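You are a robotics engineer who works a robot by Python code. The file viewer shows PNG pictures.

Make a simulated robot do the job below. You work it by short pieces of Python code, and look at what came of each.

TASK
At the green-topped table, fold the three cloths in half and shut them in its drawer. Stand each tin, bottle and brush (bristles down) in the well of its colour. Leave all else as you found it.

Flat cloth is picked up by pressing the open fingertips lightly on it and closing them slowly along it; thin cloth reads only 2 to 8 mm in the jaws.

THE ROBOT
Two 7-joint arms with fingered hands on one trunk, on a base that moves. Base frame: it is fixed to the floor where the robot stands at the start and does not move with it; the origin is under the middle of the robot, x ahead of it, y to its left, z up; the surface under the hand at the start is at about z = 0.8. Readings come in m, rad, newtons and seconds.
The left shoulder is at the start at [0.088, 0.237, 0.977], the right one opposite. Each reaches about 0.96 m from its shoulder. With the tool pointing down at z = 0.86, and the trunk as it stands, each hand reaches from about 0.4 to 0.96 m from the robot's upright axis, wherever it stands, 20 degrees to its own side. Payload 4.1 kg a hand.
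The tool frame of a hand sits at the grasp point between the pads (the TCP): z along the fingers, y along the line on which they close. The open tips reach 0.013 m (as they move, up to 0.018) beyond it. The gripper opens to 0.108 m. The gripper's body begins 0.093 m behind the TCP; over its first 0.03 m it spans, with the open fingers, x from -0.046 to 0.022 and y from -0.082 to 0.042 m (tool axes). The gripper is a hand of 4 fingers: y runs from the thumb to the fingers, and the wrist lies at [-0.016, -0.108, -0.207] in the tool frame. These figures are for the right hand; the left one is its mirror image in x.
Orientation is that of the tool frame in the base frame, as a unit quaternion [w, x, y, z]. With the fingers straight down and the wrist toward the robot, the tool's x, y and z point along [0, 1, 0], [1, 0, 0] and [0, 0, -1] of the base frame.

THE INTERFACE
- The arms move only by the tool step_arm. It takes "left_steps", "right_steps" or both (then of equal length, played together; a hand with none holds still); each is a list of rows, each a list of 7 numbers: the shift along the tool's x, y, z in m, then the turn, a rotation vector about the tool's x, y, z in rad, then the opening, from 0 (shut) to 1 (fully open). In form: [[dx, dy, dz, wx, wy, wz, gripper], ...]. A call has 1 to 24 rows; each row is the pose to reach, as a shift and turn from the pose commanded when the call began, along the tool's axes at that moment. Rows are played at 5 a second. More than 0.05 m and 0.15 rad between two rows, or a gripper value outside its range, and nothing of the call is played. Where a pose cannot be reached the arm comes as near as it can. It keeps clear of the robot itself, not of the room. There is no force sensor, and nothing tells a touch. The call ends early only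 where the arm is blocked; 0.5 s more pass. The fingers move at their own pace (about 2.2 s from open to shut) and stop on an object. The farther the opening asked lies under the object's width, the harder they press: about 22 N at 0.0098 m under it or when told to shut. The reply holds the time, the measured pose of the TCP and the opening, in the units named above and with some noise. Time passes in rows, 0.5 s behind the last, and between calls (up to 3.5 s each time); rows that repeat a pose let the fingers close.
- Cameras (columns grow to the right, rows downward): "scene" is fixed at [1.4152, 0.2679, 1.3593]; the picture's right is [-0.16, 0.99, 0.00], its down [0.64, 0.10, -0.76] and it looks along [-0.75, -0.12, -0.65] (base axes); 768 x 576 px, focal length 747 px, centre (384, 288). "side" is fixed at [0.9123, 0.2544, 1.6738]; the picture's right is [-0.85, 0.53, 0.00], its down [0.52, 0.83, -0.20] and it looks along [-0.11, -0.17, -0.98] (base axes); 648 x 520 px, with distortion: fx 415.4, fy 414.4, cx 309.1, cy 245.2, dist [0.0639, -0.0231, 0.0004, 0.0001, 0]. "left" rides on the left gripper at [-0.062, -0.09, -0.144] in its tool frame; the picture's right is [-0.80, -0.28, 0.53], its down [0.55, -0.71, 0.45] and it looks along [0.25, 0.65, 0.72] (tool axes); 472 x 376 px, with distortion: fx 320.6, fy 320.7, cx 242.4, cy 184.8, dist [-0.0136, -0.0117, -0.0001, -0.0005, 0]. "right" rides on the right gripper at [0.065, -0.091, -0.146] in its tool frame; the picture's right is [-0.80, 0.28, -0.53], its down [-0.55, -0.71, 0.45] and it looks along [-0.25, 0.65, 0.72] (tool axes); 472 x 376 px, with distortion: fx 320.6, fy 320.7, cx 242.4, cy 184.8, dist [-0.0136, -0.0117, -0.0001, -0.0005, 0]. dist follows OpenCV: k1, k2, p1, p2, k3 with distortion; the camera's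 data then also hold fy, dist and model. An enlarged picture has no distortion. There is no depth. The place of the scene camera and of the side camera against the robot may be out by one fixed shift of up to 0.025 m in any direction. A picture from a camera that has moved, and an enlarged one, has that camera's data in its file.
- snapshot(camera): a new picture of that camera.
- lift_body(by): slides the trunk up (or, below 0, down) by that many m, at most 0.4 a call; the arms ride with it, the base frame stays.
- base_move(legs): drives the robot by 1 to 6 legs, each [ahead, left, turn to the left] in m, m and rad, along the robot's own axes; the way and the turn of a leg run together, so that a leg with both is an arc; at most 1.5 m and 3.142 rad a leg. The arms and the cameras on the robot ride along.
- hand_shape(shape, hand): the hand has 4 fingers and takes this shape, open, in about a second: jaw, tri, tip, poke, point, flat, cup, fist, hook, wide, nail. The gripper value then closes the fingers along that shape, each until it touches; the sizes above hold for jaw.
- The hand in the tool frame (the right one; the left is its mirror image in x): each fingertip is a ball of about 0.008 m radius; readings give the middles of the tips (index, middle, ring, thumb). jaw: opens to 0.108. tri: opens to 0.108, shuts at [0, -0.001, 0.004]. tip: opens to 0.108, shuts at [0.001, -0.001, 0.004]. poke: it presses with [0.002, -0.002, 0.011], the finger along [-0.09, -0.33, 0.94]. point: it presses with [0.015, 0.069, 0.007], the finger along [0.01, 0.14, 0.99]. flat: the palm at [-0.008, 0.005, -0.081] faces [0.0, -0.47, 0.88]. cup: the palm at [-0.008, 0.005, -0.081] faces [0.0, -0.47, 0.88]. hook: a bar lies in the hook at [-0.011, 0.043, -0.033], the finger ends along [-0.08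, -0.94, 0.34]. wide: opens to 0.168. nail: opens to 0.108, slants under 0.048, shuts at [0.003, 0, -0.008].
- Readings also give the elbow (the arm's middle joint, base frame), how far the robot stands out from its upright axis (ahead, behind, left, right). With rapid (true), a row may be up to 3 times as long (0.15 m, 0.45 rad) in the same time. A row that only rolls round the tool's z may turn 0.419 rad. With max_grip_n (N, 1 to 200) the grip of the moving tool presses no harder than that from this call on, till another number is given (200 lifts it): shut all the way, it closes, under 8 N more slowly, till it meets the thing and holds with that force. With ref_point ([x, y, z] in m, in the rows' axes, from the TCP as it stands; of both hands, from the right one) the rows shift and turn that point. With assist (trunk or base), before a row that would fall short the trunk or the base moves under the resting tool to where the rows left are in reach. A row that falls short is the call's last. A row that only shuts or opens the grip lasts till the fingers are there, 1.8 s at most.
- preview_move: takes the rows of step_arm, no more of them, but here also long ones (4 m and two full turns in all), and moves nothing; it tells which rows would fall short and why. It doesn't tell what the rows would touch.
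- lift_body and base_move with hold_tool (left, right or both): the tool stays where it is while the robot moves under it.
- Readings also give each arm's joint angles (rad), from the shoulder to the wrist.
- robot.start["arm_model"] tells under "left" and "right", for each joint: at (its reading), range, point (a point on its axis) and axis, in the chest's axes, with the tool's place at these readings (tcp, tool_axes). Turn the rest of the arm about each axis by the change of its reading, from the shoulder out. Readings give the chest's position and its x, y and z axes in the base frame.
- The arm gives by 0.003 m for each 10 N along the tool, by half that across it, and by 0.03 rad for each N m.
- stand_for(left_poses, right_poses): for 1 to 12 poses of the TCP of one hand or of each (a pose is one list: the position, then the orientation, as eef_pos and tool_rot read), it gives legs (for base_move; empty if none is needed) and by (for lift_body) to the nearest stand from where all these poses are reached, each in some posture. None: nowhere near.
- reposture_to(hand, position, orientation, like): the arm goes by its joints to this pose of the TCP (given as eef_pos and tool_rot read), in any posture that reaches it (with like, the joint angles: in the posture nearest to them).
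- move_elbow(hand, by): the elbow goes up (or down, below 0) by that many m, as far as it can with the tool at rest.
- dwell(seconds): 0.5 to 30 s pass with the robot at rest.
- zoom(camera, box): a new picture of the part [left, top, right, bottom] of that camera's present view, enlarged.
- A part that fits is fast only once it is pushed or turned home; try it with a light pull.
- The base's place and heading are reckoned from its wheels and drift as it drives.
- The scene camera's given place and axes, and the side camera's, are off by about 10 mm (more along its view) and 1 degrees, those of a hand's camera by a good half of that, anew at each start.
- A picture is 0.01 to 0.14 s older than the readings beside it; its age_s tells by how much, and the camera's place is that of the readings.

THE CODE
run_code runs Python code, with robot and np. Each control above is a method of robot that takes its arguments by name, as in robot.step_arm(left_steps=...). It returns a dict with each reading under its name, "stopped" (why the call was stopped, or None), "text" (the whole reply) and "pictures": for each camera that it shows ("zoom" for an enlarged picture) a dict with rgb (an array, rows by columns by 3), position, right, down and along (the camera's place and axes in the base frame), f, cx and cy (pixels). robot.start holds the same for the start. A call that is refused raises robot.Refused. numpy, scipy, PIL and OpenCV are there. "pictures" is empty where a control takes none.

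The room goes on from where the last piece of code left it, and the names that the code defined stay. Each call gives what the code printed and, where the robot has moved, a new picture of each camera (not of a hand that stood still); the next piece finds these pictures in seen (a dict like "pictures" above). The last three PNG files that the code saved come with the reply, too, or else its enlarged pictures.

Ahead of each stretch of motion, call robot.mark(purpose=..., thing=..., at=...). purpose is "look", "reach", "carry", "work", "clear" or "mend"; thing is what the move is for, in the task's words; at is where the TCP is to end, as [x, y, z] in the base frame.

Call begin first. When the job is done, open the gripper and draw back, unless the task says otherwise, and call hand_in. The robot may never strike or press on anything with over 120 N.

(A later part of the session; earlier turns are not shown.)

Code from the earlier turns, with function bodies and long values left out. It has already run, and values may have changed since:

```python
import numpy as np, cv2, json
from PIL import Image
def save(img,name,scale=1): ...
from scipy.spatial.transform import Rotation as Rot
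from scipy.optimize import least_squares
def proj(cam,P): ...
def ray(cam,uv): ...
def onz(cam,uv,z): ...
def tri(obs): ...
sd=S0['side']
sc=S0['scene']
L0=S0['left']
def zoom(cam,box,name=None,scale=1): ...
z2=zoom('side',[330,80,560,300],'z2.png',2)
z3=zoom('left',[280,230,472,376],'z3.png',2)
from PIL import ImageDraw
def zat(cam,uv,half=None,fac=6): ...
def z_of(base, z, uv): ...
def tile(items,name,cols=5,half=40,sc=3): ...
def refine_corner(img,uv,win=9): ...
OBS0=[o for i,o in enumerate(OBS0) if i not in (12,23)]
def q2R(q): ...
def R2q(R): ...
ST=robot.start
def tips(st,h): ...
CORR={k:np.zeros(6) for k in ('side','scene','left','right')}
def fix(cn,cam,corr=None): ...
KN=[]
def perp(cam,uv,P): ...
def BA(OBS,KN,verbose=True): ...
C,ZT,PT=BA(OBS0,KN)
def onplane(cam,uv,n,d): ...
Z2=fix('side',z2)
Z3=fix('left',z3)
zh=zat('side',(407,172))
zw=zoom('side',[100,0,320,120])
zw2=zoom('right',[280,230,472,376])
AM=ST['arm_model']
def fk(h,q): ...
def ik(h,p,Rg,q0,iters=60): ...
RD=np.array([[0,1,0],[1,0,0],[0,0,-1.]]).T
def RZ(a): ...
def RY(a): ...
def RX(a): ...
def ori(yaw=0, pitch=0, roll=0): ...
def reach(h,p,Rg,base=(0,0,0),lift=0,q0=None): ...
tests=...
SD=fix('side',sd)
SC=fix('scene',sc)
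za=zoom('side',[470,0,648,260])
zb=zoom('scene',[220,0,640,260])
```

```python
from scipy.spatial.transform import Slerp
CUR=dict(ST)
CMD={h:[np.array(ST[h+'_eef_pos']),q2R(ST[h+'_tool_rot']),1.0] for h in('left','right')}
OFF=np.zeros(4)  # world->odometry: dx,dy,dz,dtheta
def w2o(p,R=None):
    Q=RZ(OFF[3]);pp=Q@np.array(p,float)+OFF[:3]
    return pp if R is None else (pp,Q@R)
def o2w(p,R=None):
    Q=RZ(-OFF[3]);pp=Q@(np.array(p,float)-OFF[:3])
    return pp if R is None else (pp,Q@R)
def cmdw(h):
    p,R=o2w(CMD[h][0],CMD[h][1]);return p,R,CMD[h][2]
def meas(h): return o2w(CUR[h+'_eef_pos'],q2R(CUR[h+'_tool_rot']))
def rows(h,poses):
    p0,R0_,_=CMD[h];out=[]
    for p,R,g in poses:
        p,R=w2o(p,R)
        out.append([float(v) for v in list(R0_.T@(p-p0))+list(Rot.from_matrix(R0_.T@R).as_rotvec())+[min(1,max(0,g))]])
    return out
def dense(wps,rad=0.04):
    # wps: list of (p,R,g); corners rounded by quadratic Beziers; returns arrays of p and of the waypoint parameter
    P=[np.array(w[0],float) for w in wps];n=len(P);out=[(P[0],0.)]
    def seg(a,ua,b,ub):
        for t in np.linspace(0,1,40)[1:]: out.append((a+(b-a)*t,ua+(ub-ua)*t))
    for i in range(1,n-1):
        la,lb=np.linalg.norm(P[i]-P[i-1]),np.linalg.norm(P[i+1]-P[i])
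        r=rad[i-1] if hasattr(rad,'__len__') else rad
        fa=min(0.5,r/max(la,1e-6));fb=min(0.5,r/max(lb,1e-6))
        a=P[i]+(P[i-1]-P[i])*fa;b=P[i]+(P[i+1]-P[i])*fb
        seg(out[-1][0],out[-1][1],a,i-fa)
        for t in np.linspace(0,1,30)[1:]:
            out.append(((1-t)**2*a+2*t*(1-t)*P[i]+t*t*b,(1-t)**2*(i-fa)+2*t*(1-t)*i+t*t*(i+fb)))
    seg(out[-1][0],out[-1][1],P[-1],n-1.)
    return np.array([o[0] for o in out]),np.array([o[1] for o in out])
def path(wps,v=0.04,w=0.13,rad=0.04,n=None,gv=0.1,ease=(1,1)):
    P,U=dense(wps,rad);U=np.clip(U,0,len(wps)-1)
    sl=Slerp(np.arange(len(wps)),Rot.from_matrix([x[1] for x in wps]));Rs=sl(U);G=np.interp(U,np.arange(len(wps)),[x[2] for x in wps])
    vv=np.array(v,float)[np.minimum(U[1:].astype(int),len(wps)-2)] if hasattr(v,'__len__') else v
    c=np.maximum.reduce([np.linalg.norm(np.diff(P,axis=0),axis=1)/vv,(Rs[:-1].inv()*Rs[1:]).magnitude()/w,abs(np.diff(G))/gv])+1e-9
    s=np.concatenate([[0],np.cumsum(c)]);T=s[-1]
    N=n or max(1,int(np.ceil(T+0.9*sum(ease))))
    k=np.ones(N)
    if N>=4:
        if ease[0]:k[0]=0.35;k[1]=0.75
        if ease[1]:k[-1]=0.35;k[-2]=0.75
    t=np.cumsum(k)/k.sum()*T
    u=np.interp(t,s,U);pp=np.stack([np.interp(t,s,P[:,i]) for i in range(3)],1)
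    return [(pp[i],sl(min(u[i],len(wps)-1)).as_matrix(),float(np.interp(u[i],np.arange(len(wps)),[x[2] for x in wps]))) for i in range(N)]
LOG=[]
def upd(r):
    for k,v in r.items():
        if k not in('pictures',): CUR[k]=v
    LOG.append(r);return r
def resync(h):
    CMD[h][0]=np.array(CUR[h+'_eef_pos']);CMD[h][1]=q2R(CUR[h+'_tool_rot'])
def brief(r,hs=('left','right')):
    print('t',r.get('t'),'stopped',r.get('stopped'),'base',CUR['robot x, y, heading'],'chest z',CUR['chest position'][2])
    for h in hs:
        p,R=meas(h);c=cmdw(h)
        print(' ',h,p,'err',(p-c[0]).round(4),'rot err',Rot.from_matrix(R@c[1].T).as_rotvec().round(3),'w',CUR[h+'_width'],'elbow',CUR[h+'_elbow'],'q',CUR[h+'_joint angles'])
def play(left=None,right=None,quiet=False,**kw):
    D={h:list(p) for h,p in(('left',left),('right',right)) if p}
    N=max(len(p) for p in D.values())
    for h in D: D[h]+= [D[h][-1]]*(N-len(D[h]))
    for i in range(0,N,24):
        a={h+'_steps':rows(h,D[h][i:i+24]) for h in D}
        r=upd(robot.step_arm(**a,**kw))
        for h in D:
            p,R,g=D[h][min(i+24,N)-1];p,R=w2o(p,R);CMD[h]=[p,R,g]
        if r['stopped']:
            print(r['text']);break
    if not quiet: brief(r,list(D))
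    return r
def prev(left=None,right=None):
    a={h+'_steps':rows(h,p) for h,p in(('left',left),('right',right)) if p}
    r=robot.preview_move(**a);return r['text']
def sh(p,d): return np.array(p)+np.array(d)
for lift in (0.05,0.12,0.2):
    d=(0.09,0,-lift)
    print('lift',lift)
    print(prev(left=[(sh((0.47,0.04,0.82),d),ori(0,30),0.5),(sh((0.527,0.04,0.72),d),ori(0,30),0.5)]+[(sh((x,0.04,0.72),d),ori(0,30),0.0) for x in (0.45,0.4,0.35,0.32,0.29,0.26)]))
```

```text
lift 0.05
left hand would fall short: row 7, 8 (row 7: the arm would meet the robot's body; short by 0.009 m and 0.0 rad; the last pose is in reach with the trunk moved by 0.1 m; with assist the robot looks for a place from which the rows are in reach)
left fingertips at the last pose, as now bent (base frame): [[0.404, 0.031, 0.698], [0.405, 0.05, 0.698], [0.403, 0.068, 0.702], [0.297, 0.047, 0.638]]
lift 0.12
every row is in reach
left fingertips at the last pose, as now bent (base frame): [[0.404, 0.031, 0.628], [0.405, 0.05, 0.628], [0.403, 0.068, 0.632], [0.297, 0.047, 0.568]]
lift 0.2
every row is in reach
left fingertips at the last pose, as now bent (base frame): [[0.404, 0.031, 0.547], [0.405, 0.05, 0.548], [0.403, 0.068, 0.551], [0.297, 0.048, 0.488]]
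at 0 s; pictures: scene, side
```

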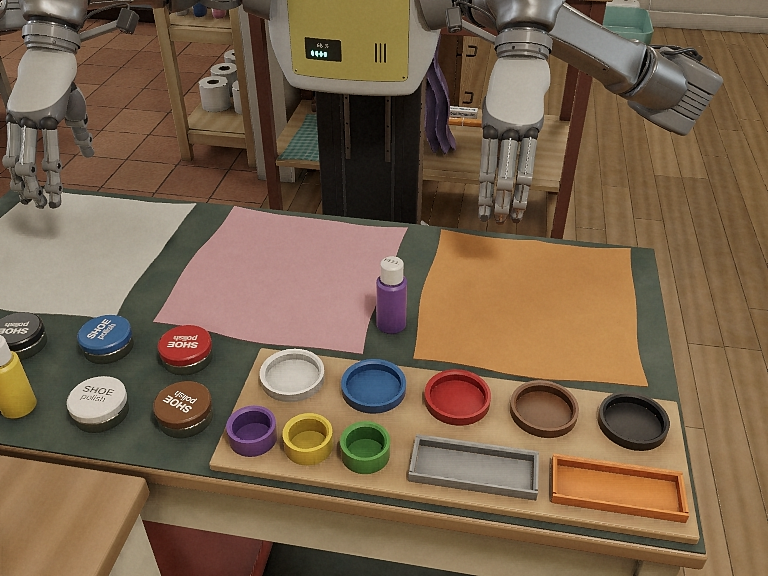

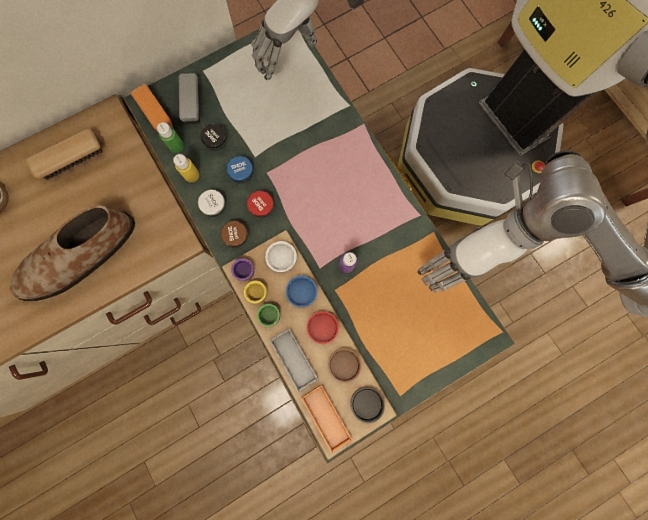

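```python
HW=0.095
def two(ps,d=(0,0,0),R=None,g=0.):
    R=ori() if R is None else R
    return dict(left=[(sh(sh(p,(0,HW,0)),d),R,g) for p in ps],right=[(sh(sh(p,(0,-HW,0)),d),R,g) for p in ps])
lift=0.12
for nm,by,ps in (('pink',0,[(0.6,0.035,0.95),(0.697,0.035,0.812),(0.697,0.035,0.95),(0.5,0.035,0.93),(0.5,0.035,0.8),(0.40,0.035,0.69),(0.35,0.035,0.8),(0.35,0.035,0.9)]),
   ('orange',0.2,[(0.6,0.335,0.95),(0.705,0.335,0.812),(0.705,0.335,0.95),(0.5,0.14,0.93),(0.5,0.14,0.8),(0.40,0.14,0.69),(0.35,0.14,0.8)]),
   ('white',-0.13,[(0.6,-0.265,0.95),(0.69,-0.265,0.812),(0.69,-0.265,0.95),(0.5,-0.08,0.93),(0.5,-0.08,0.8),(0.40,-0.08,0.69),(0.35,-0.08,0.8)])):
    try: print(nm,prev(**two(ps,(0.09,-by,-lift))))
    except robot.Refused as e: print(nm,e)
ZA=fix('side',za);ZB=fix('scene',zb)
marks={'sR':((751/2,78/2),(278/2,258/2)),'sL':((969/2,341/2),(671/2,284/2))}
for k,(a,b) in marks.items(): print(k,tri([(ZA,a),(ZB,b)]))
items=[];MK0={}
for k,uv in {'b1':(397,397),'b2':(363,578),'b3':(479,743),'b4':(489,751),'b5':(689,798),'b6':(714,794),'btn':(578,330),'sR':(751,78),'sL':(969,341),'sU':(1233,93)}.items():
    p=proj(sd,za['position']+ray(za,np.array(uv)/2)[0])[0]
    z=zat('side',p);q=z_of(sd,z,p);MK0[k]=[z,q];items.append((k,z['rgb'],q))
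for k,uv in {'sR_':(278,258),'sL_':(671,284)}.items():
    p=proj(sc,zb['position']+ray(zb,np.array(uv)/2)[0])[0]
    z=zat('scene',p);q=z_of(sc,z,p);MK0[k]=[z,q];items.append((k,z['rgb'],q))
tile(items,'t.png',cols=6,half=20,sc=5)
```

```text
pink left hand would fall short: row 7, 8 (row 7: joint 4, 6 at its end (1 is at the shoulder); short by 0.021 m and 0.0 rad; another posture of the arm reaches the last pose; with assist the robot looks for a place from which the rows are in reach)
left fingertips at the last pose, as now bent (base frame): [[0.5, 0.121, 0.777], [0.501, 0.14, 0.777], [0.501, 0.158, 0.781], [0.378, 0.137, 0.779]]
right fingertips at the last pose, as now bent (base frame): [[0.501, -0.051, 0.776], [0.502, -0.07, 0.776], [0.502, -0.088, 0.78], [0.379, -0.066, 0.778]]
orange every row is in reach
left fingertips at the last pose, as now bent (base frame): [[0.5, 0.026, 0.677], [0.501, 0.045, 0.677], [0.501, 0.063, 0.681], [0.378, 0.042, 0.678]]
right fingertips at the last pose, as now bent (base frame): [[0.501, -0.146, 0.676], [0.502, -0.165, 0.676], [0.502, -0.183, 0.68], [0.379, -0.161, 0.678]]
white left hand would fall short: row 7 (row 7: joint 4, 6 at its end (1 is at the shoulder); short by 0.021 m and 0.0 rad; another posture of the arm reaches the last pose; with assist the robot looks for a place from which the rows are in reach)
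left fingertips at the last pose, as now bent (base frame): [[0.5, 0.136, 0.677], [0.501, 0.155, 0.677], [0.501, 0.173, 0.681], [0.378, 0.152, 0.679]]
right fingertips at the last pose, as now bent (base frame): [[0.501, -0.036, 0.676], [0.502, -0.055, 0.676], [0.502, -0.073, 0.68], [0.379, -0.051, 0.678]]
sR (array([ 0.1229, -0.1015,  0.8174]), [8.586622924184375e-05, 8.586622924191143e-05])
sL (array([0.1225, 0.0999, 0.817 ]), [0.00020410665944169349, 0.00020410665944172596])
at 0 s; pictures: scene, side, t.png
```

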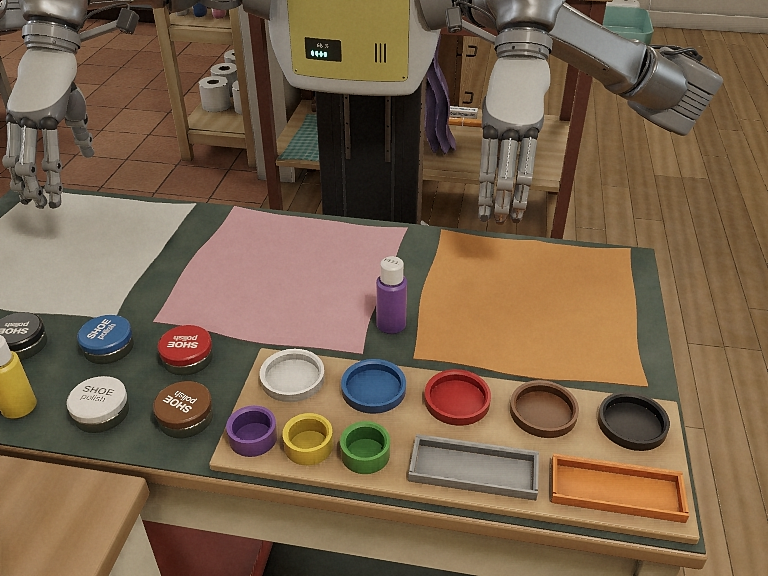

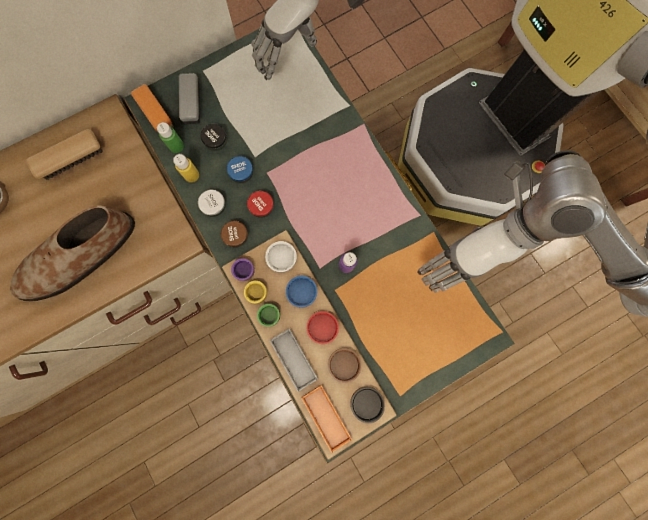

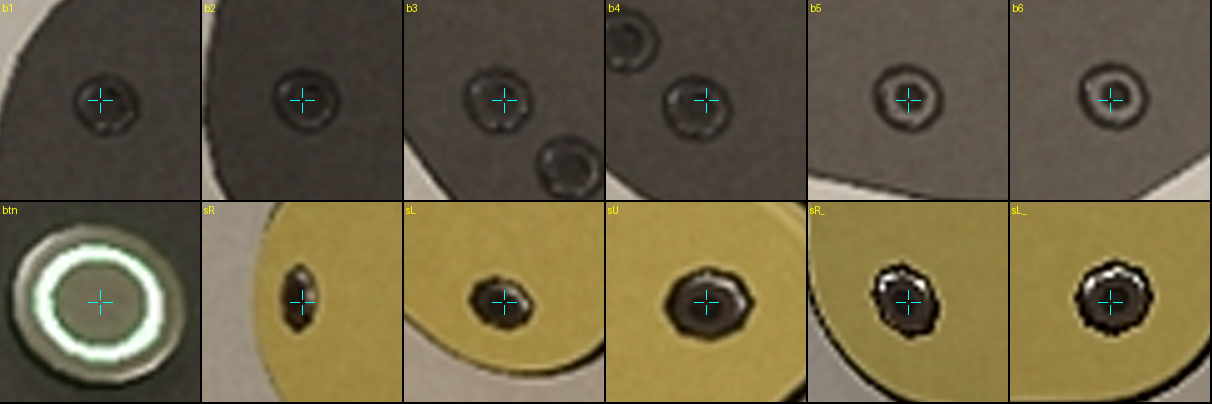

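```python
for k,d in {'b1':(1.2,1),'b2':(1,0),'b3':(-1.2,0),'b4':(-1.6,1.5),'b5':(0,-0.3),'b6':(0.6,-0.8),'btn':(-0.2,0),'sR':(-0.6,-0.6),'sL':(-0.4,0),'sU':(0.3,0.3),'sR_':(-0.3,-0.4),'sL_':(0.6,-0.8)}.items(): MK0[k][1]=MK0[k][1]+np.array(d)
CH0=np.array(ST['chest position']);CA0=np.array(ST['chest axes']).T
SCREW={k:CA0.T@(tri([(fix('side',MK0[k][0]),MK0[k][1]),(fix('scene',MK0[k+'_'][0]),MK0[k+'_'][1])])[0]-CH0) for k in('sR','sL')}
print(SCREW)
for zb_ in (0.25,0.3,0.35): print(zb_,{k:onz(fix('side',MK0[k][0]),MK0[k][1],zb_)[0][:2] for k in('b1','b2','b3','b4','b5','b6','btn')})
for lift in(0.12,0.17):
  by=-0.12;d=(0.09,-by,-lift)
  print(prev(left=[(sh((0.47,0.04,0.82),d),ori(0,30),0.5),(sh((0.527,0.04,0.72),d),ori(0,30),0.5)]+[(sh((x,0.04,0.72),d),ori(0,30),0.0) for x in (0.45,0.4,0.35,0.32,0.29,0.26)]+[(sh((0.24,0.04,0.75),d),ori(0,30),0.5),(sh((0.27,0.04,0.82),d),ori(0,20),0.5),(sh((0.4,0.0,0.86),d),ori(0,10),0.5)]).split('\n')[0])
  for nm,ps in (('pink',[(0.6,0.035,0.95),(0.697,0.035,0.812),(0.697,0.035,0.95),(0.5,0.035,0.93),(0.5,0.035,0.8),(0.40,0.035,0.69),(0.36,0.035,0.8)]),
   ('white',[(0.6,-0.265,0.95),(0.69,-0.265,0.812),(0.69,-0.265,0.95),(0.5,-0.08,0.93),(0.5,-0.08,0.8),(0.40,-0.08,0.69),(0.38,-0.08,0.8)])):
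    print(nm,prev(**two(ps,d)).split('\n')[0])
```

```text
{'sR': array([ 0.1197, -0.1017, -0.1498]), 'sL': array([ 0.1196,  0.1   , -0.1499])}
0.25 {'b1': array([ 0.0947, -0.2328]), 'b2': array([ 0.2247, -0.1021]), 'b3': array([0.2288, 0.0814]), 'b4': array([0.2264, 0.0928]), 'b5': array([0.1008, 0.2216]), 'b6': array([0.0794, 0.2304]), 'btn': array([-0.0883, -0.2   ])}
0.3 {'b1': array([ 0.1231, -0.2161]), 'b2': array([ 0.2486, -0.0899]), 'b3': array([0.2525, 0.0872]), 'b4': array([0.2502, 0.0982]), 'b5': array([0.129 , 0.2226]), 'b6': array([0.1083, 0.231 ]), 'btn': array([-0.0536, -0.1845])}
0.35 {'b1': array([ 0.1515, -0.1994]), 'b2': array([ 0.2725, -0.0778]), 'b3': array([0.2763, 0.093 ]), 'b4': array([0.2741, 0.1036]), 'b5': array([0.1572, 0.2235]), 'b6': array([0.1372, 0.2316]), 'btn': array([-0.0188, -0.1689])}
left hand would fall short: row 9, 10, 11 (row 9: the arm would meet the robot's body; short by 0.029 m and 0.0 rad; another posture of the arm reaches the last pose; with assist the robot looks for a place from which the rows are in reach)
pink left hand would fall short: row 7 (row 7: the arm would meet the robot's body; short by 0.012 m and 0.0 rad; another posture of the arm reaches the last pose; with assist the robot looks for a place from which the rows are in reach)
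white every row is in reach
left hand would fall short: row 10, 11 (row 10: the arm would meet the robot's body; short by 0.048 m and 0.105 rad; another posture of the arm reaches the last pose; with assist the robot looks for a place from which the rows are in reach)
pink every row is in reach
white every row is in reach
at 0 s; pictures: scene, side
```

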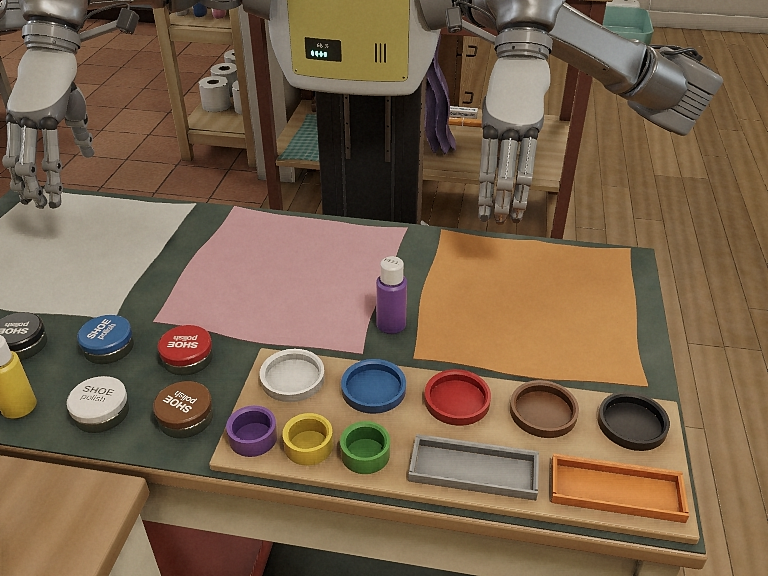

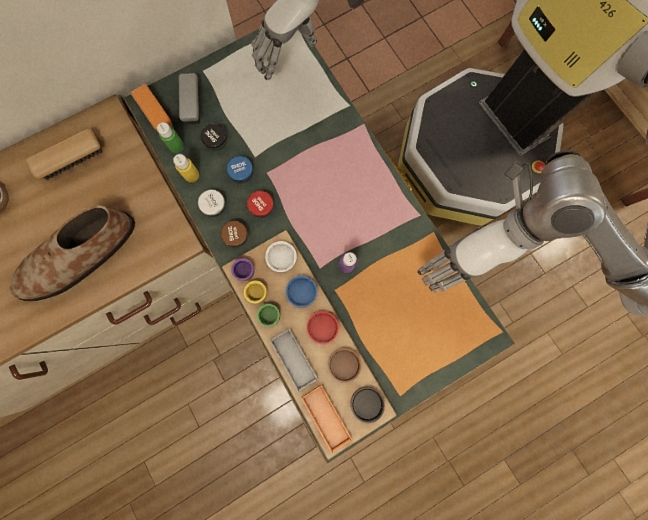

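```python
def first(t): return ' | '.join(l for l in t.split('\n') if 'fingertips' not in l)
for h in('left','right'):
 for by in(-0.12,0.0):
  for lift in(0.15,0.2):
    d=(0.09,-by,-lift);s=1 if h=='left' else -1
    ps=[(sh((0.47,0.04,0.82),d),ori(0,30),0.5),(sh((0.527,0.04,0.72),d),ori(0,30),0.5)]+[(sh((x,0.04,0.72),d),ori(0,p),0.0) for x,p in ((0.45,30),(0.4,30),(0.35,30),(0.3,25),(0.265,20))]+[(sh((0.255,0.04,0.75),d),ori(0,20),0.4),(sh((0.27,0.04,0.79),d),ori(-15*s,10),0.4),(sh((0.33,0.04,0.82),d),ori(-15*s,5),0.4),(sh((0.45,0.0,0.86),d),ori(0,0),0.5)]
    print(h,by,lift,first(prev(**{h:ps})))
```

```text
left -0.12 0.15 left hand would fall short: row 9, 10, 11 (row 9: joint 4 at its end (1 is at the shoulder); short by 0.042 m and 0.314 rad; another posture of the arm reaches the last pose; with assist the robot looks for a place from which the rows are in reach)
left -0.12 0.2 left hand would fall short: row 9, 10, 11 (row 9: joint 4 at its end (1 is at the shoulder); short by 0.016 m and 0.105 rad; another posture of the arm reaches the last pose; with assist the robot looks for a place from which the rows are in reach)
left 0.0 0.15 left hand would fall short: row 9 (row 9: the arm would meet the robot's body; short by 0.042 m and 0.297 rad; another posture of the arm reaches the last pose; with assist the robot looks for a place from which the rows are in reach)
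left 0.0 0.2 every row is in reach
right -0.12 0.15 every row is in reach
right -0.12 0.2 every row is in reach
right 0.0 0.15 every row is in reach
right 0.0 0.2 every row is in reach
at 0 s; pictures: scene, side
```

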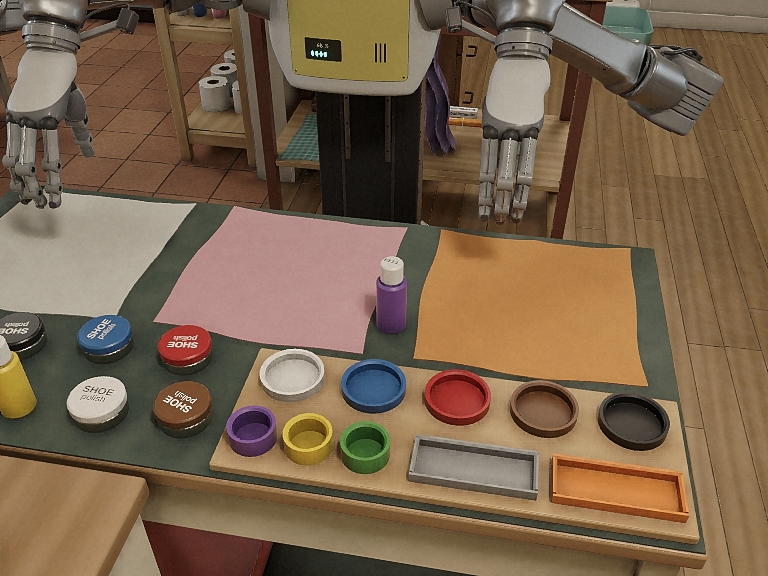

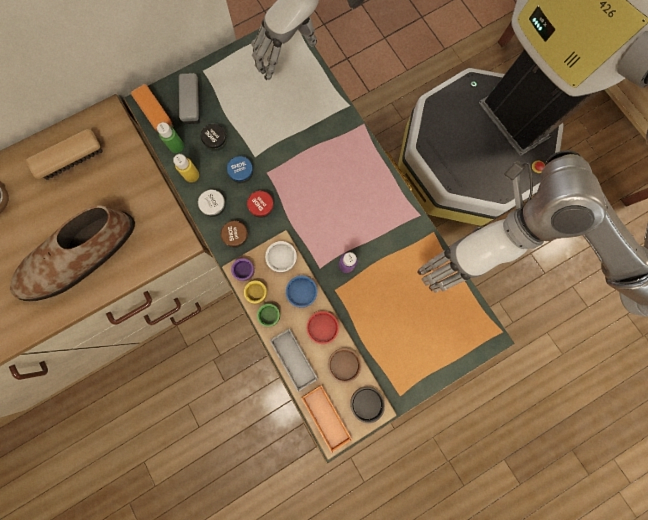

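```python
def after_body(r):
    upd(r)
    for h in('left','right'): resync(h)
    brief(r)
robot.mark(purpose='reach',thing='drawer handle',at=[0.527,0.045,0.72])
after_body(robot.lift_body(by=0.17))
r=robot.base_move(legs=[[-0.09,-0.12,0]]);after_body(r);print(r['text'])
```

```text
t 2.8 stopped None base [-0.0023, 0.0016, 0.0] chest z 1.1377
  left [0.6148 0.277  1.0684] err [0. 0. 0.] rot err [0. 0. 0.] w 0.1075 elbow [0.335, 0.525, 1.087] q [0.949, 1.073, -0.45, 2.201, 1.063, -1.775, 1.026]
  right [ 0.6492 -0.2615  1.0555] err [0. 0. 0.] rot err [0. 0. 0.] w 0.1078 elbow [0.34, -0.526, 1.164] q [1.19, 1.178, -0.693, 1.74, -1.955, 1.494, -2.4]
t 4.8 stopped None base [-0.0908, -0.1189, 0.001] chest z 1.1377
  left [0.5268 0.1587 1.0685] err [0. 0. 0.] rot err [0. 0. 0.] w 0.1075 elbow [0.246, 0.405, 1.087] q [0.951, 1.072, -0.452, 2.197, 1.061, -1.775, 1.026]
  right [ 0.5614 -0.3796  1.0559] err [0. 0. 0.] rot err [0. 0. 0.] w 0.1078 elbow [0.253, -0.645, 1.164] q [1.19, 1.18, -0.693, 1.74, -1.955, 1.494, -2.4]
t: 4.8
left_eef_pos: [0.5268, 0.1587, 1.0685]
left_tool_rot: [-0.001, 0.707, 0.707, -0.001]
left_width: 0.1075
left_shape: jaw
left_fingertips: [[-0.0089, 0.0603, 0.0046], [0.0101, 0.0617, 0.0044], [0.0281, 0.0616, 0.0], [0.0077, -0.0608, 0.0014]]
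left_joint angles: [0.951, 1.072, -0.452, 2.197, 1.061, -1.775, 1.026]
left_elbow: [0.246, 0.405, 1.087]
right_eef_pos: [0.5614, -0.3796, 1.0559]
right_tool_rot: [-0.001, 0.706, 0.708, -0.001]
right_width: 0.1078
right_shape: jaw
right_fingertips: [[0.0093, 0.0616, 0.0042], [-0.0099, 0.062, 0.003], [-0.0287, 0.0625, 0.0006], [-0.0065, -0.0618, 0.0019]]
right_joint angles: [1.19, 1.18, -0.693, 1.74, -1.955, 1.494, -2.4]
right_elbow: [0.253, -0.645, 1.164]
trunk travel left (down, up): [-0.645, 0.295]
robot x, y, heading: [-0.0908, -0.1189, 0.001]
stands out: [0.73, 0.29, 0.6, 0.61]
chest position: [-0.0832, -0.119, 1.1377]
chest axes: [[1.0, 0.0014, -0.0045], [-0.0014, 1.0, -0.0003], [0.0045, 0.0003, 1.0]]
at 5 s; pictures: scene, right, left, side
```

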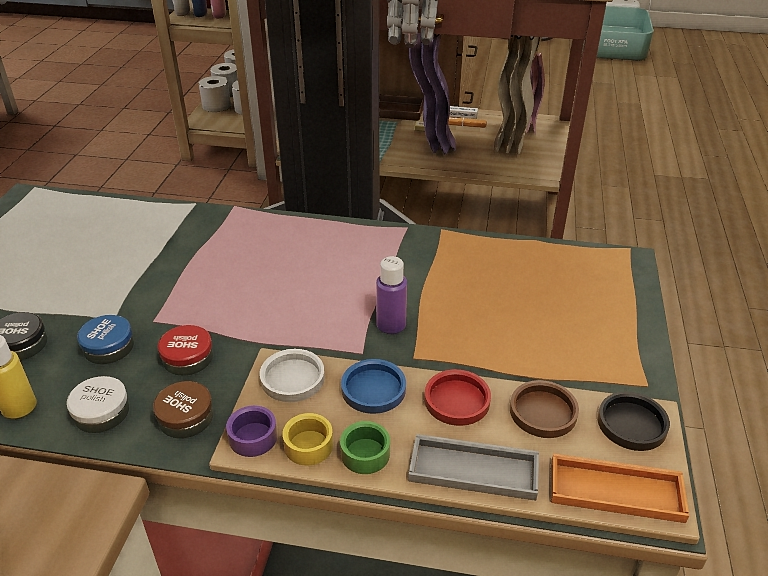

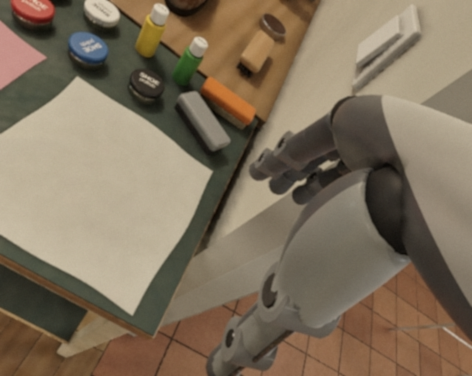

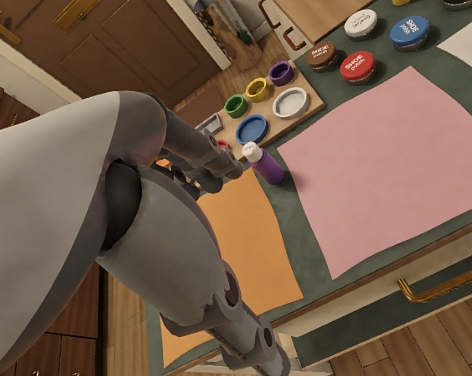

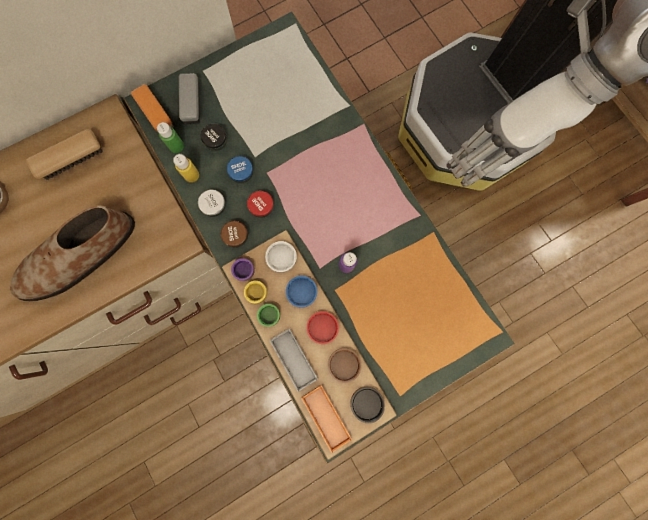

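```python
STAND=1;OFFS={0:np.zeros(4),1:np.zeros(4)}
OBS=[o+[0] for o in OBS0]
def fixw(cn,cam,st=None,corr=None,offs=None):
    c=fix(cn,cam,corr)
    if cn in('left','right'):
        o=(offs or OFFS)[STAND if st is None else st];Q=RZ(-o[3])
        c['position']=Q@(c['position']-o[:3])
        for k in('right','down','along'):c[k]=Q@c[k]
    return c
def snap(cn): return robot.snapshot(camera=cn)['pictures'][cn]
def addobs(lst,name='t.png',win=12):
    items=[];new=[];base={}
    for k,cn,uv in lst:
        if cn not in base: base[cn]=snap(cn)
        if uv is None: uv=proj(fixw(cn,base[cn]),PT[k])[0]
        z=zat(cn,uv);p=z_of(base[cn],z,uv);p=refine_corner(z['rgb'],p,win);p=refine_corner(z['rgb'],p,8)
        new.append([k,cn,z,p,STAND]);items.append((f'{len(new)-1} {k} {cn}',z['rgb'],p))
    tile(items,name,cols=6);return new
new=addobs([(k,'left',None) for k in('or_nr','pk_nl','pk_fl','pk_fr','wh_fl','or_nl')]+[(k,'right',None) for k in('wh_fr','wh_fl','pk_fr')]+[('wh_nr','right',(133,314)),('wh_nr','side',(296,25)),('wh_nr','scene',(34,188))],win=16)
zh1=zoom('left',[370,250,472,330],'a.png',2)
zb1=zoom('side',[400,20,560,190],'b.png',2)
```

```text
at 5 s; pictures: t.png, a.png, b.png
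```

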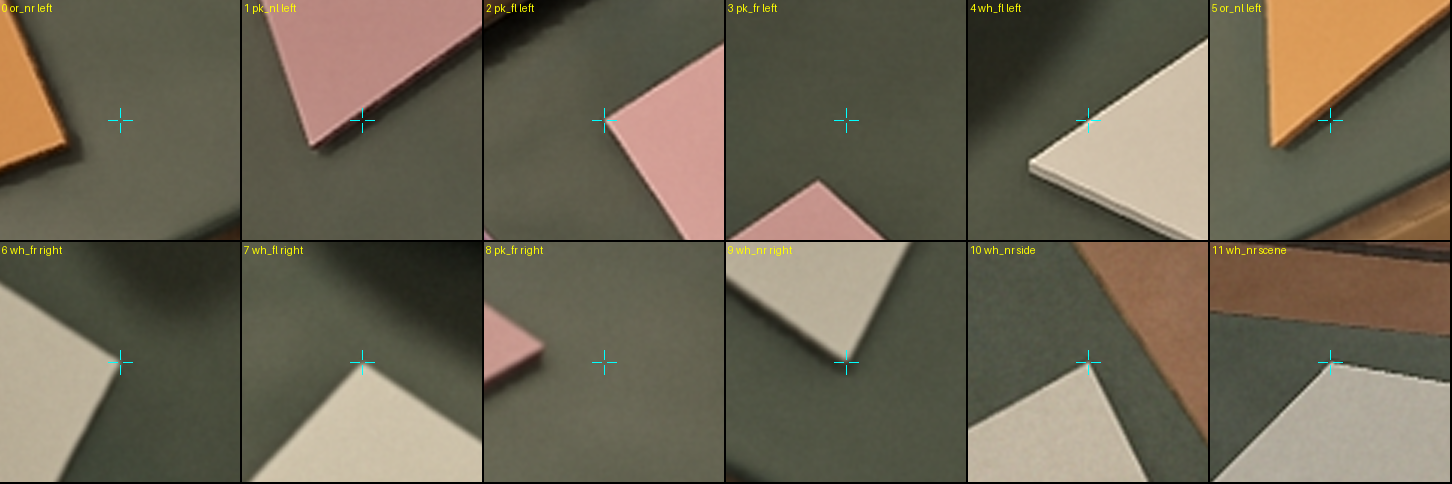

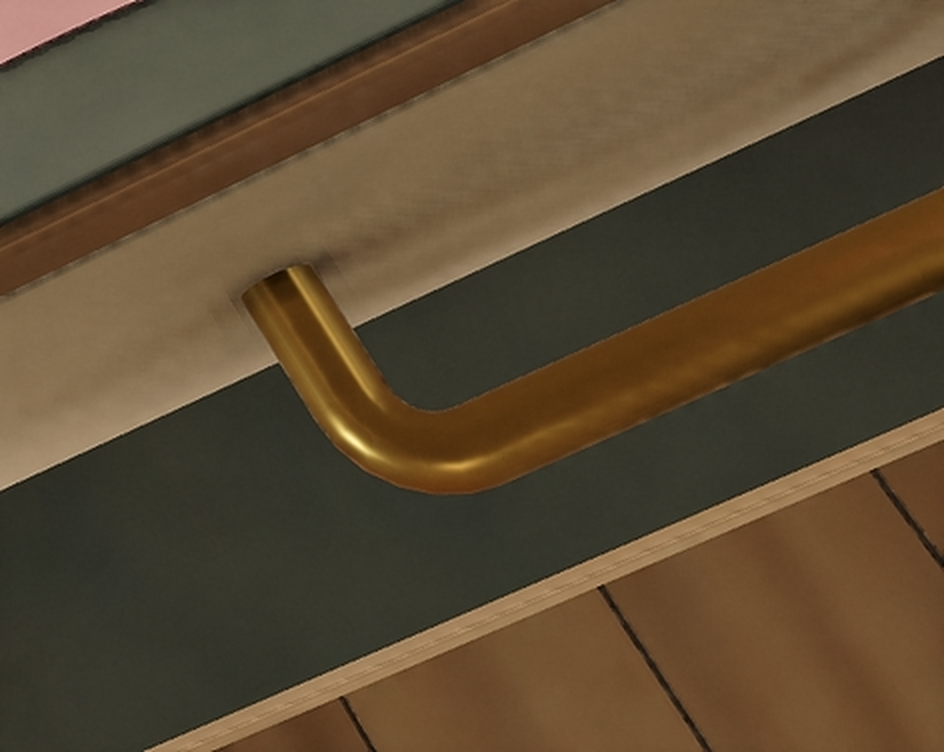

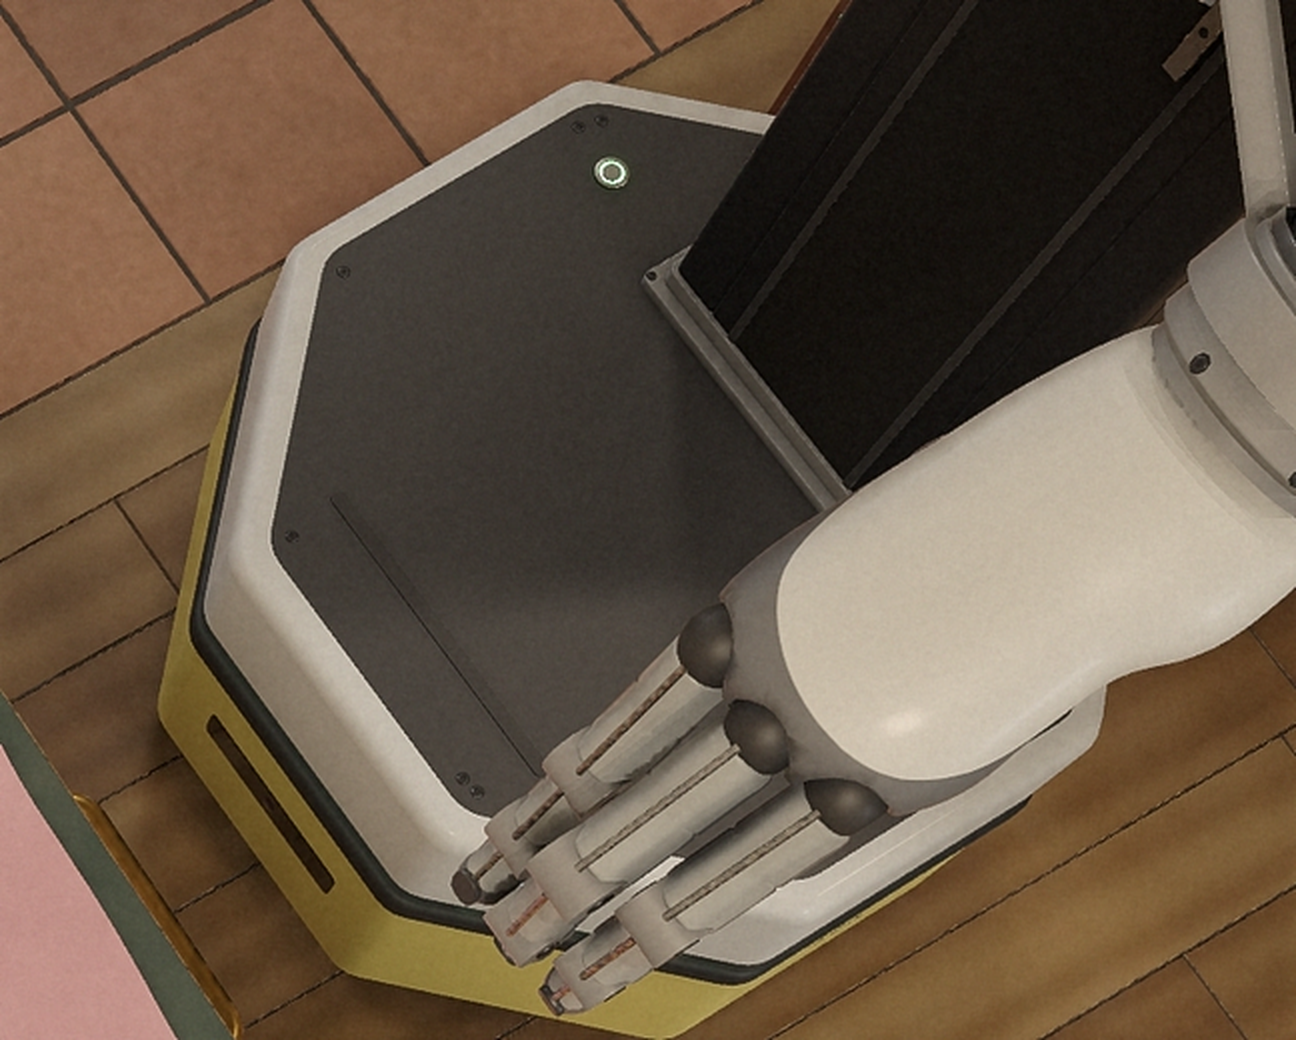

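```python
def adj(new,D,sc=3):
    for i,d in D.items():
        new[i][3]=new[i][3]+np.array(d)/sc
        p=refine_corner(new[i][2]['rgb'],new[i][3],6)
        if np.linalg.norm(p-new[i][3])<2.5:new[i][3]=p
adj(new,{0:(-53,23),1:(-52,26),3:(-28,61),4:(-59,41),5:(-57,26),8:(-60,-16)})
OBS+=new
# base marks: (name, zoom cam, uv, stand, odometry pose)
BM=[(k,MK0[k][0],MK0[k][1],0,np.array(ST['robot x, y, heading'])) for k in('b1','b2','b3','b4','b5','b6','btn')]
BM+=[(k,zb1,np.array(uv)/2,1,np.array(CUR['robot x, y, heading'])) for k,uv in {'b1':(343,272),'b2':(292,537),'b3':(462,778),'b4':(477,792),'btn':(611,172)}.items()]
KNS=[k+(0,) for k in KN]
BL={k:onz(fix('side',MK0[k][0]),MK0[k][1],0.285)[0] for k in('b1','b2','b3','b4','b5','b6','btn')}
def BA2(verbose=True,useBM=True):
    global ZT
    names=sorted({o[0] for o in OBS});cams=list(CORR);sts=[s for s in OFFS if s>0];bn=list(BL)
    for n in names:
        if n not in PT:
            o=[o for o in OBS if o[0]==n];PT[n]=onz(fixw(o[0][1],o[0][2],o[0][4]),o[0][3],0.802)[0] if len(o)<2 else tri([(fixw(a[1],a[2],a[4]),a[3]) for a in o])[0]
    x0=np.concatenate([CORR[c] for c in cams]+[[ZT]]+[OFFS[s] for s in sts]+[BL[b] for b in bn]+[PT[n] for n in names])
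    def un(x):
        C={c:x[6*i:6*i+6] for i,c in enumerate(cams)};j=25
        O={0:np.zeros(4)}
        for s in sts:O[s]=x[j:j+4];j+=4
        B={}
        for b in bn:B[b]=x[j:j+3];j+=3
        return C,x[24],O,B,{n:x[j+3*i:j+3+3*i] for i,n in enumerate(names)}
    cache={}
    def nray(cam,uv):
        key=(id(cam),float(uv[0]),float(uv[1]))
        if key not in cache:
            d=ray(cam,uv)[0];Rm=np.stack([cam['right'],cam['down'],cam['along']],1);U,_,Vt=np.linalg.svd(Rm)
            dl=np.linalg.solve(Rm,d);cache[key]=(dl/np.linalg.norm(dl),U@Vt)
        return cache[key]
    def res(x):
        C,zt,O,B,P=un(x);r=[]
        RC={c:Rot.from_rotvec(C[c][3:]).as_matrix() for c in cams};Q={s:RZ(O[s][3]) for s in O}
        def pe(cn,cam,uv,p):
            d,Rm=nray(cam,uv);v=RC[cn].T@(Rm.T@(p-cam['position'])-C[cn][:3]);return (v-d*(v@d))[:2]
        for n,cn,cam,uv,s in OBS:
            hand=cn in('left','right')
            r+=list(pe(cn,cam,uv,Q[s]@P[n]+O[s][:3] if hand else P[n])/(0.0006 if hand else 0.0004))
        for cn,cam,uv,p,sg,s in KNS: r+=list(pe(cn,cam,uv,p if cn in('left','right') else Q[s].T@(p-O[s][:3]))/sg)
        for k,cam,uv,s,od in BM:
            p=RZ(od[2])@B[k]+np.array([od[0],od[1],0]);r+=list(pe('side',cam,uv,Q[s].T@(p-O[s][:3]))/0.001)
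        for b in bn:r.append((B[b][2]-0.283)/0.005)
        for s in sts:r+=list(O[s]/np.array([0.03,0.03,0.0007,0.03]))
        for c in cams:
            s=(0.02,0.015) if c in('side','scene') else (0.004,0.008)
            r+=list(C[c][:3]/s[0])+list(C[c][3:]/s[1])
        for n in names:
            if n[:3] in('or_','pk_','wh_'): r.append((P[n][2]-zt-0.003)/0.0005)
            if n[:3]=='tab': r.append((P[n][2]-zt)/0.001)
        return np.array(r)
    s=least_squares(res,x0,loss='soft_l1')
    C,zt,O,B,P=un(s.x);CORR.update(C);OFFS.update(O);BL.update(B);PT.update(P);ZT=zt
    OFF[:]=OFFS[STAND]
    print('cost',round(s.cost,1),'zt',zt,'OFF',OFF)
    if verbose:
        for c in cams: print(c,C[c])
        for n in names: print(n,P[n])
        print(np.round(res(s.x)[:2*(len(OBS)+len(KNS)+len(BM))],1))
BA2()
H1=fixw('left',zh1);ZH=fix('side',zh)
# outer silhouette lines of the bar in both cameras
for zz in(0.70,0.71,0.72,0.73):
    print(zz,'left: in',onz(H1,np.array([(520,383),(940,188)])/2,zz)[:,:2].round(4).tolist(),'out',onz(H1,np.array([(540,472),(940,283)])/2,zz)[:,:2].round(4).tolist(),'side out',onz(ZH,np.array([(450,300),(690,662)])/2,zz)[:,:2].round(4).tolist(),'foot',onz(H1,np.array([(278,280)])/2,zz)[0,:2])
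```

```text
cost 14.6 zt 0.7995755665889217 OFF [-0.0015 -0.0012  0.0006  0.005 ]
side [-0.0053 -0.0072 -0.0159 -0.004  -0.004   0.0011]
scene [-0.0033 -0.0139 -0.0097  0.0214  0.0046  0.0021]
left [-0.0032 -0.0016 -0.0088 -0.0067  0.0089 -0.0149]
right [-0.003   0.0003 -0.0065 -0.0003 -0.0006  0.0005]
or_fl [0.8322 0.4551 0.8025]
or_fr [0.8289 0.2061 0.8024]
or_nl [0.5808 0.4612 0.8024]
or_nr [0.5768 0.2124 0.8027]
pk_fl [0.8304 0.1501 0.8024]
pk_fr [ 0.816  -0.0987  0.8025]
pk_nl [0.5792 0.1675 0.8025]
pk_nr [ 0.5644 -0.0817  0.8027]
tab_fl [1.0227 0.4816 0.8   ]
tab_nl [0.5743 0.4924 0.8   ]
wh_fl [ 0.8191 -0.1446  0.8025]
wh_fr [ 0.8137 -0.3942  0.8026]
wh_nl [ 0.5669 -0.1365  0.8027]
wh_nr [ 0.5613 -0.3858  0.8026]
[-0.2  0.1 -0.  -0.3  0.   0.  -0.1  0.1 -0.9 -0.2 -0.1 -0.   0.2 -0.2 -0.  -0.2 -0.1 -0.1  0.1 -0.1 -0.2  0.2  0.1 -0.4  0.1 -0.  -0.1  0.2  0.2 -0.1  0.1
 -0.   0.1 -0.1 -0.2 -0.   0.1 -0.3  0.2 -0.1 -0.1  0.4 -0.3 -0.2 -0.6 -0.   0.1 -0.2  0.1  0.3  0.3  0.2 -0.3  0.2 -0.1  0.1  0.7  0.5  0.3  0.  -0.2 -0.
  0.1  0.1 -0.  -0.2 -0.1  0.  -0.1  0.1 -0.2  0.   0.3 -0.3  0.3  0.3  0.   0.5  0.  -0.2 -0.2  0.2  0.2  0.3  0.3 -0.1 -0.2  1.4 -0.6 -0.9  0.2  0.   0.5
 -0.5 -0.3  0.4  0.8 -0.9  0.4  0.1 -0.3 -0.7 -0.4  0.3 -0.7 -0.4  0.5 -0.4 -0.2  0.9 -0.2  0.4  0.1  0.7  0.1  0.5  0.3  0.7 -0.   0.  -0.   0.  -0.6 -0.1
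  0.2 -0.4 -0.  -0.8 -0.1 -0.5 -0.2 -0.8  0.6  0.1]
0.7 left: in [[0.5401, 0.0744], [0.5393, 0.0093]] out [[0.528, 0.0795], [0.5281, 0.0178]] side out [[0.5132, -0.015], [0.516, 0.0775]] foot [0.5687 0.0961]
0.71 left: in [[0.5381, 0.0748], [0.5373, 0.0109]] out [[0.5262, 0.0798], [0.5263, 0.0193]] side out [[0.5172, -0.0124], [0.5201, 0.0792]] foot [0.5662 0.0961]
0.72 left: in [[0.536, 0.0752], [0.5353, 0.0125]] out [[0.5245, 0.0801], [0.5245, 0.0207]] side out [[0.5213, -0.0097], [0.5241, 0.081]] foot [0.5636 0.096 ]
0.73 left: in [[0.534, 0.0756], [0.5333, 0.0142]] out [[0.5227, 0.0804], [0.5227, 0.0222]] side out [[0.5253, -0.0071], [0.5281, 0.0827]] foot [0.561 0.096]
at 5 s; pictures: none, as the robot has not moved
```

```python
new=addobs([('tab_nr','side',(291.5,13)),('tab_nr','right',(152,336))])
print(onz(fixw('side',new[0][2]),new[0][3],0.80),onz(fixw('right',new[1][2]),new[1][3],0.80))
TY=-1.25 # table yaw, degrees
Rh=ori(TY,30);BAR=np.array([0.529,0.045,0.7205]);G0=BAR+Rh[:,2]*0.003-Rh[:,1]*0.001
PRE=G0-Rh[:,2]*0.055
ax=RZ(np.radians(TY))@np.array([1.,0,0])
P=path([cmdw('right'),((0.48,-0.08,0.90),ori(TY,22),0.4),(PRE-Rh[:,2]*0.04,Rh,0.22),(PRE,Rh,0.22)],rad=0.08,v=0.045)
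print(len(P),first(prev(right=P+[(G0,Rh,0.22)]+[(G0-ax*d,Rh,0) for d in(0.1,0.2,0.24,0.27)])))
r=play(right=P);print(CUR['right_fingertips'])
```

```text
[[ 0.5519 -0.4206  0.8   ]] [[ 0.552  -0.4179  0.8   ]]
14 right hand would fall short: row 19 (row 19: the arm would meet the robot's body; short by 0.024 m and 0.0 rad; another posture of the arm reaches the last pose; with assist the robot looks for a place from which the rows are in reach)
t 8.6 stopped None base [-0.0908, -0.1188, 0.001] chest z 1.1382
  right [0.5016 0.045  0.7659] err [-0.0006 -0.0006  0.0009] rot err [ 0.004 -0.     0.   ] w 0.0246 elbow [0.359, -0.212, 1.117] q [1.592, -0.009, -1.826, 1.489, -2.7, 1.576, -0.962]
[[0.0074, 0.0188, 0.005], [-0.01, 0.0191, 0.0043], [-0.0278, 0.0193, -0.0008], [-0.0012, -0.02, 0.0038]]
at 9 s; pictures: scene, right, side, t.png
```

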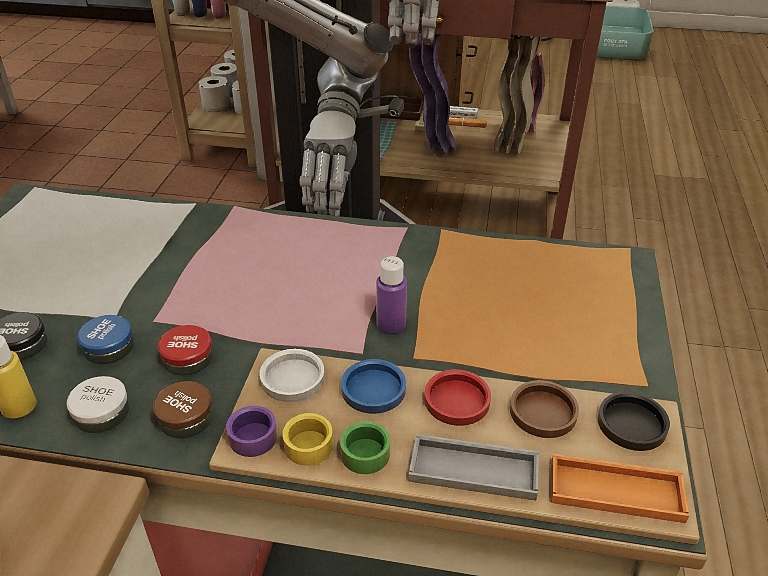

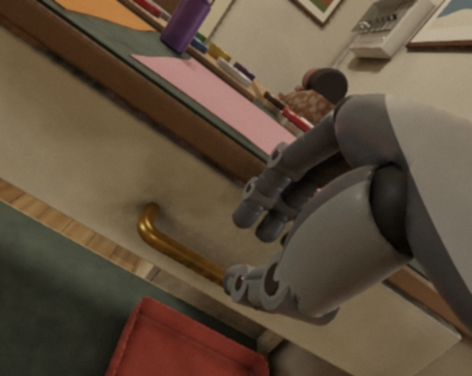

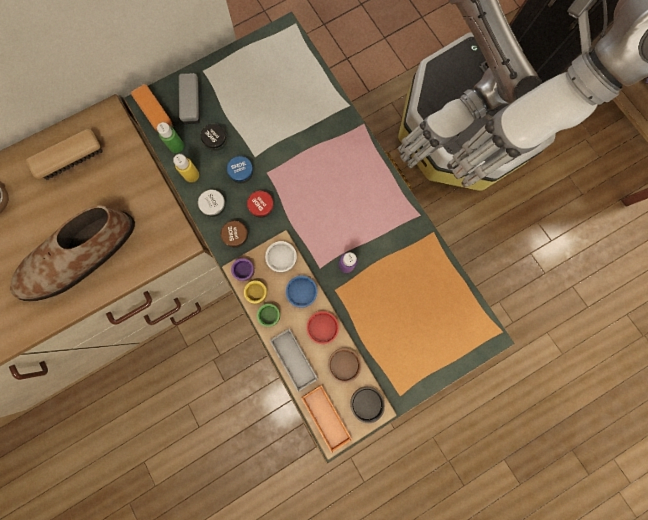

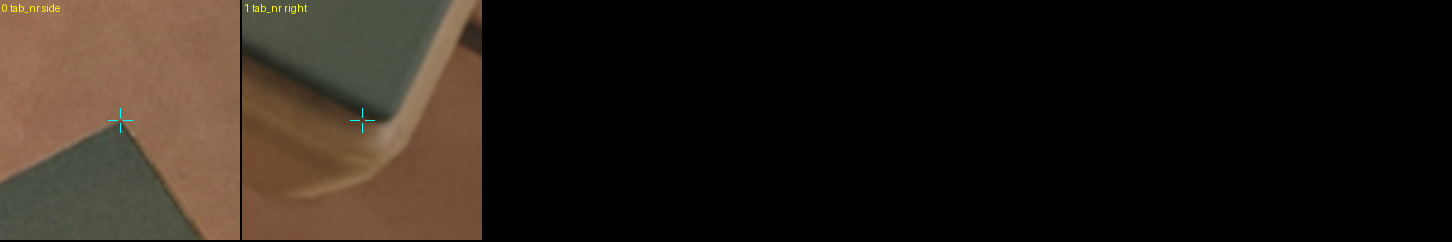

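```python
TY=-1.4;ax=RZ(np.radians(TY))@np.array([1.,0,0]);ay=RZ(np.radians(TY))@np.array([0,1.,0])
def draw(cam,cn,polys,name,scale=3,pts=None,st=None):
    c=fixw(cn,cam,st);im=Image.fromarray(cam['rgb']);im=im.resize((im.width*scale,im.height*scale),Image.LANCZOS);d=ImageDraw.Draw(im)
    for pl in polys:
        uv=(proj(c,pl)+0.5)*scale-0.5
        d.line([tuple(u) for u in uv],fill=(0,255,255),width=1)
    if pts is not None:
        for u in (proj(c,pts)+0.5)*scale-0.5: d.ellipse([u[0]-3,u[1]-3,u[0]+3,u[1]+3],outline=(255,0,255))
    if name: im.save(name)
    return im
rr=snap('right')
draw(rr,'right',[[(0.5636,0.096,0.7205),(0.5302,0.096,0.7205),(0.5275,-0.025,0.7205),(0.561,-0.025,0.7205)]],'a.png')
c=fixw('right',rr);print(c['position'])
print(onplane(c,[(462,340),(0,178),(270,330),(425,376)],ax,ax@np.array([0.5636,0.096,0])))
```

```text
[0.3458 0.1173 0.8462]
[[ 0.556  -0.2131  0.7716]
 [ 0.5661  0.1994  0.6748]
 [ 0.56   -0.0529  0.6751]
 [ 0.5558 -0.2228  0.7171]]
at 9 s; pictures: a.png
```

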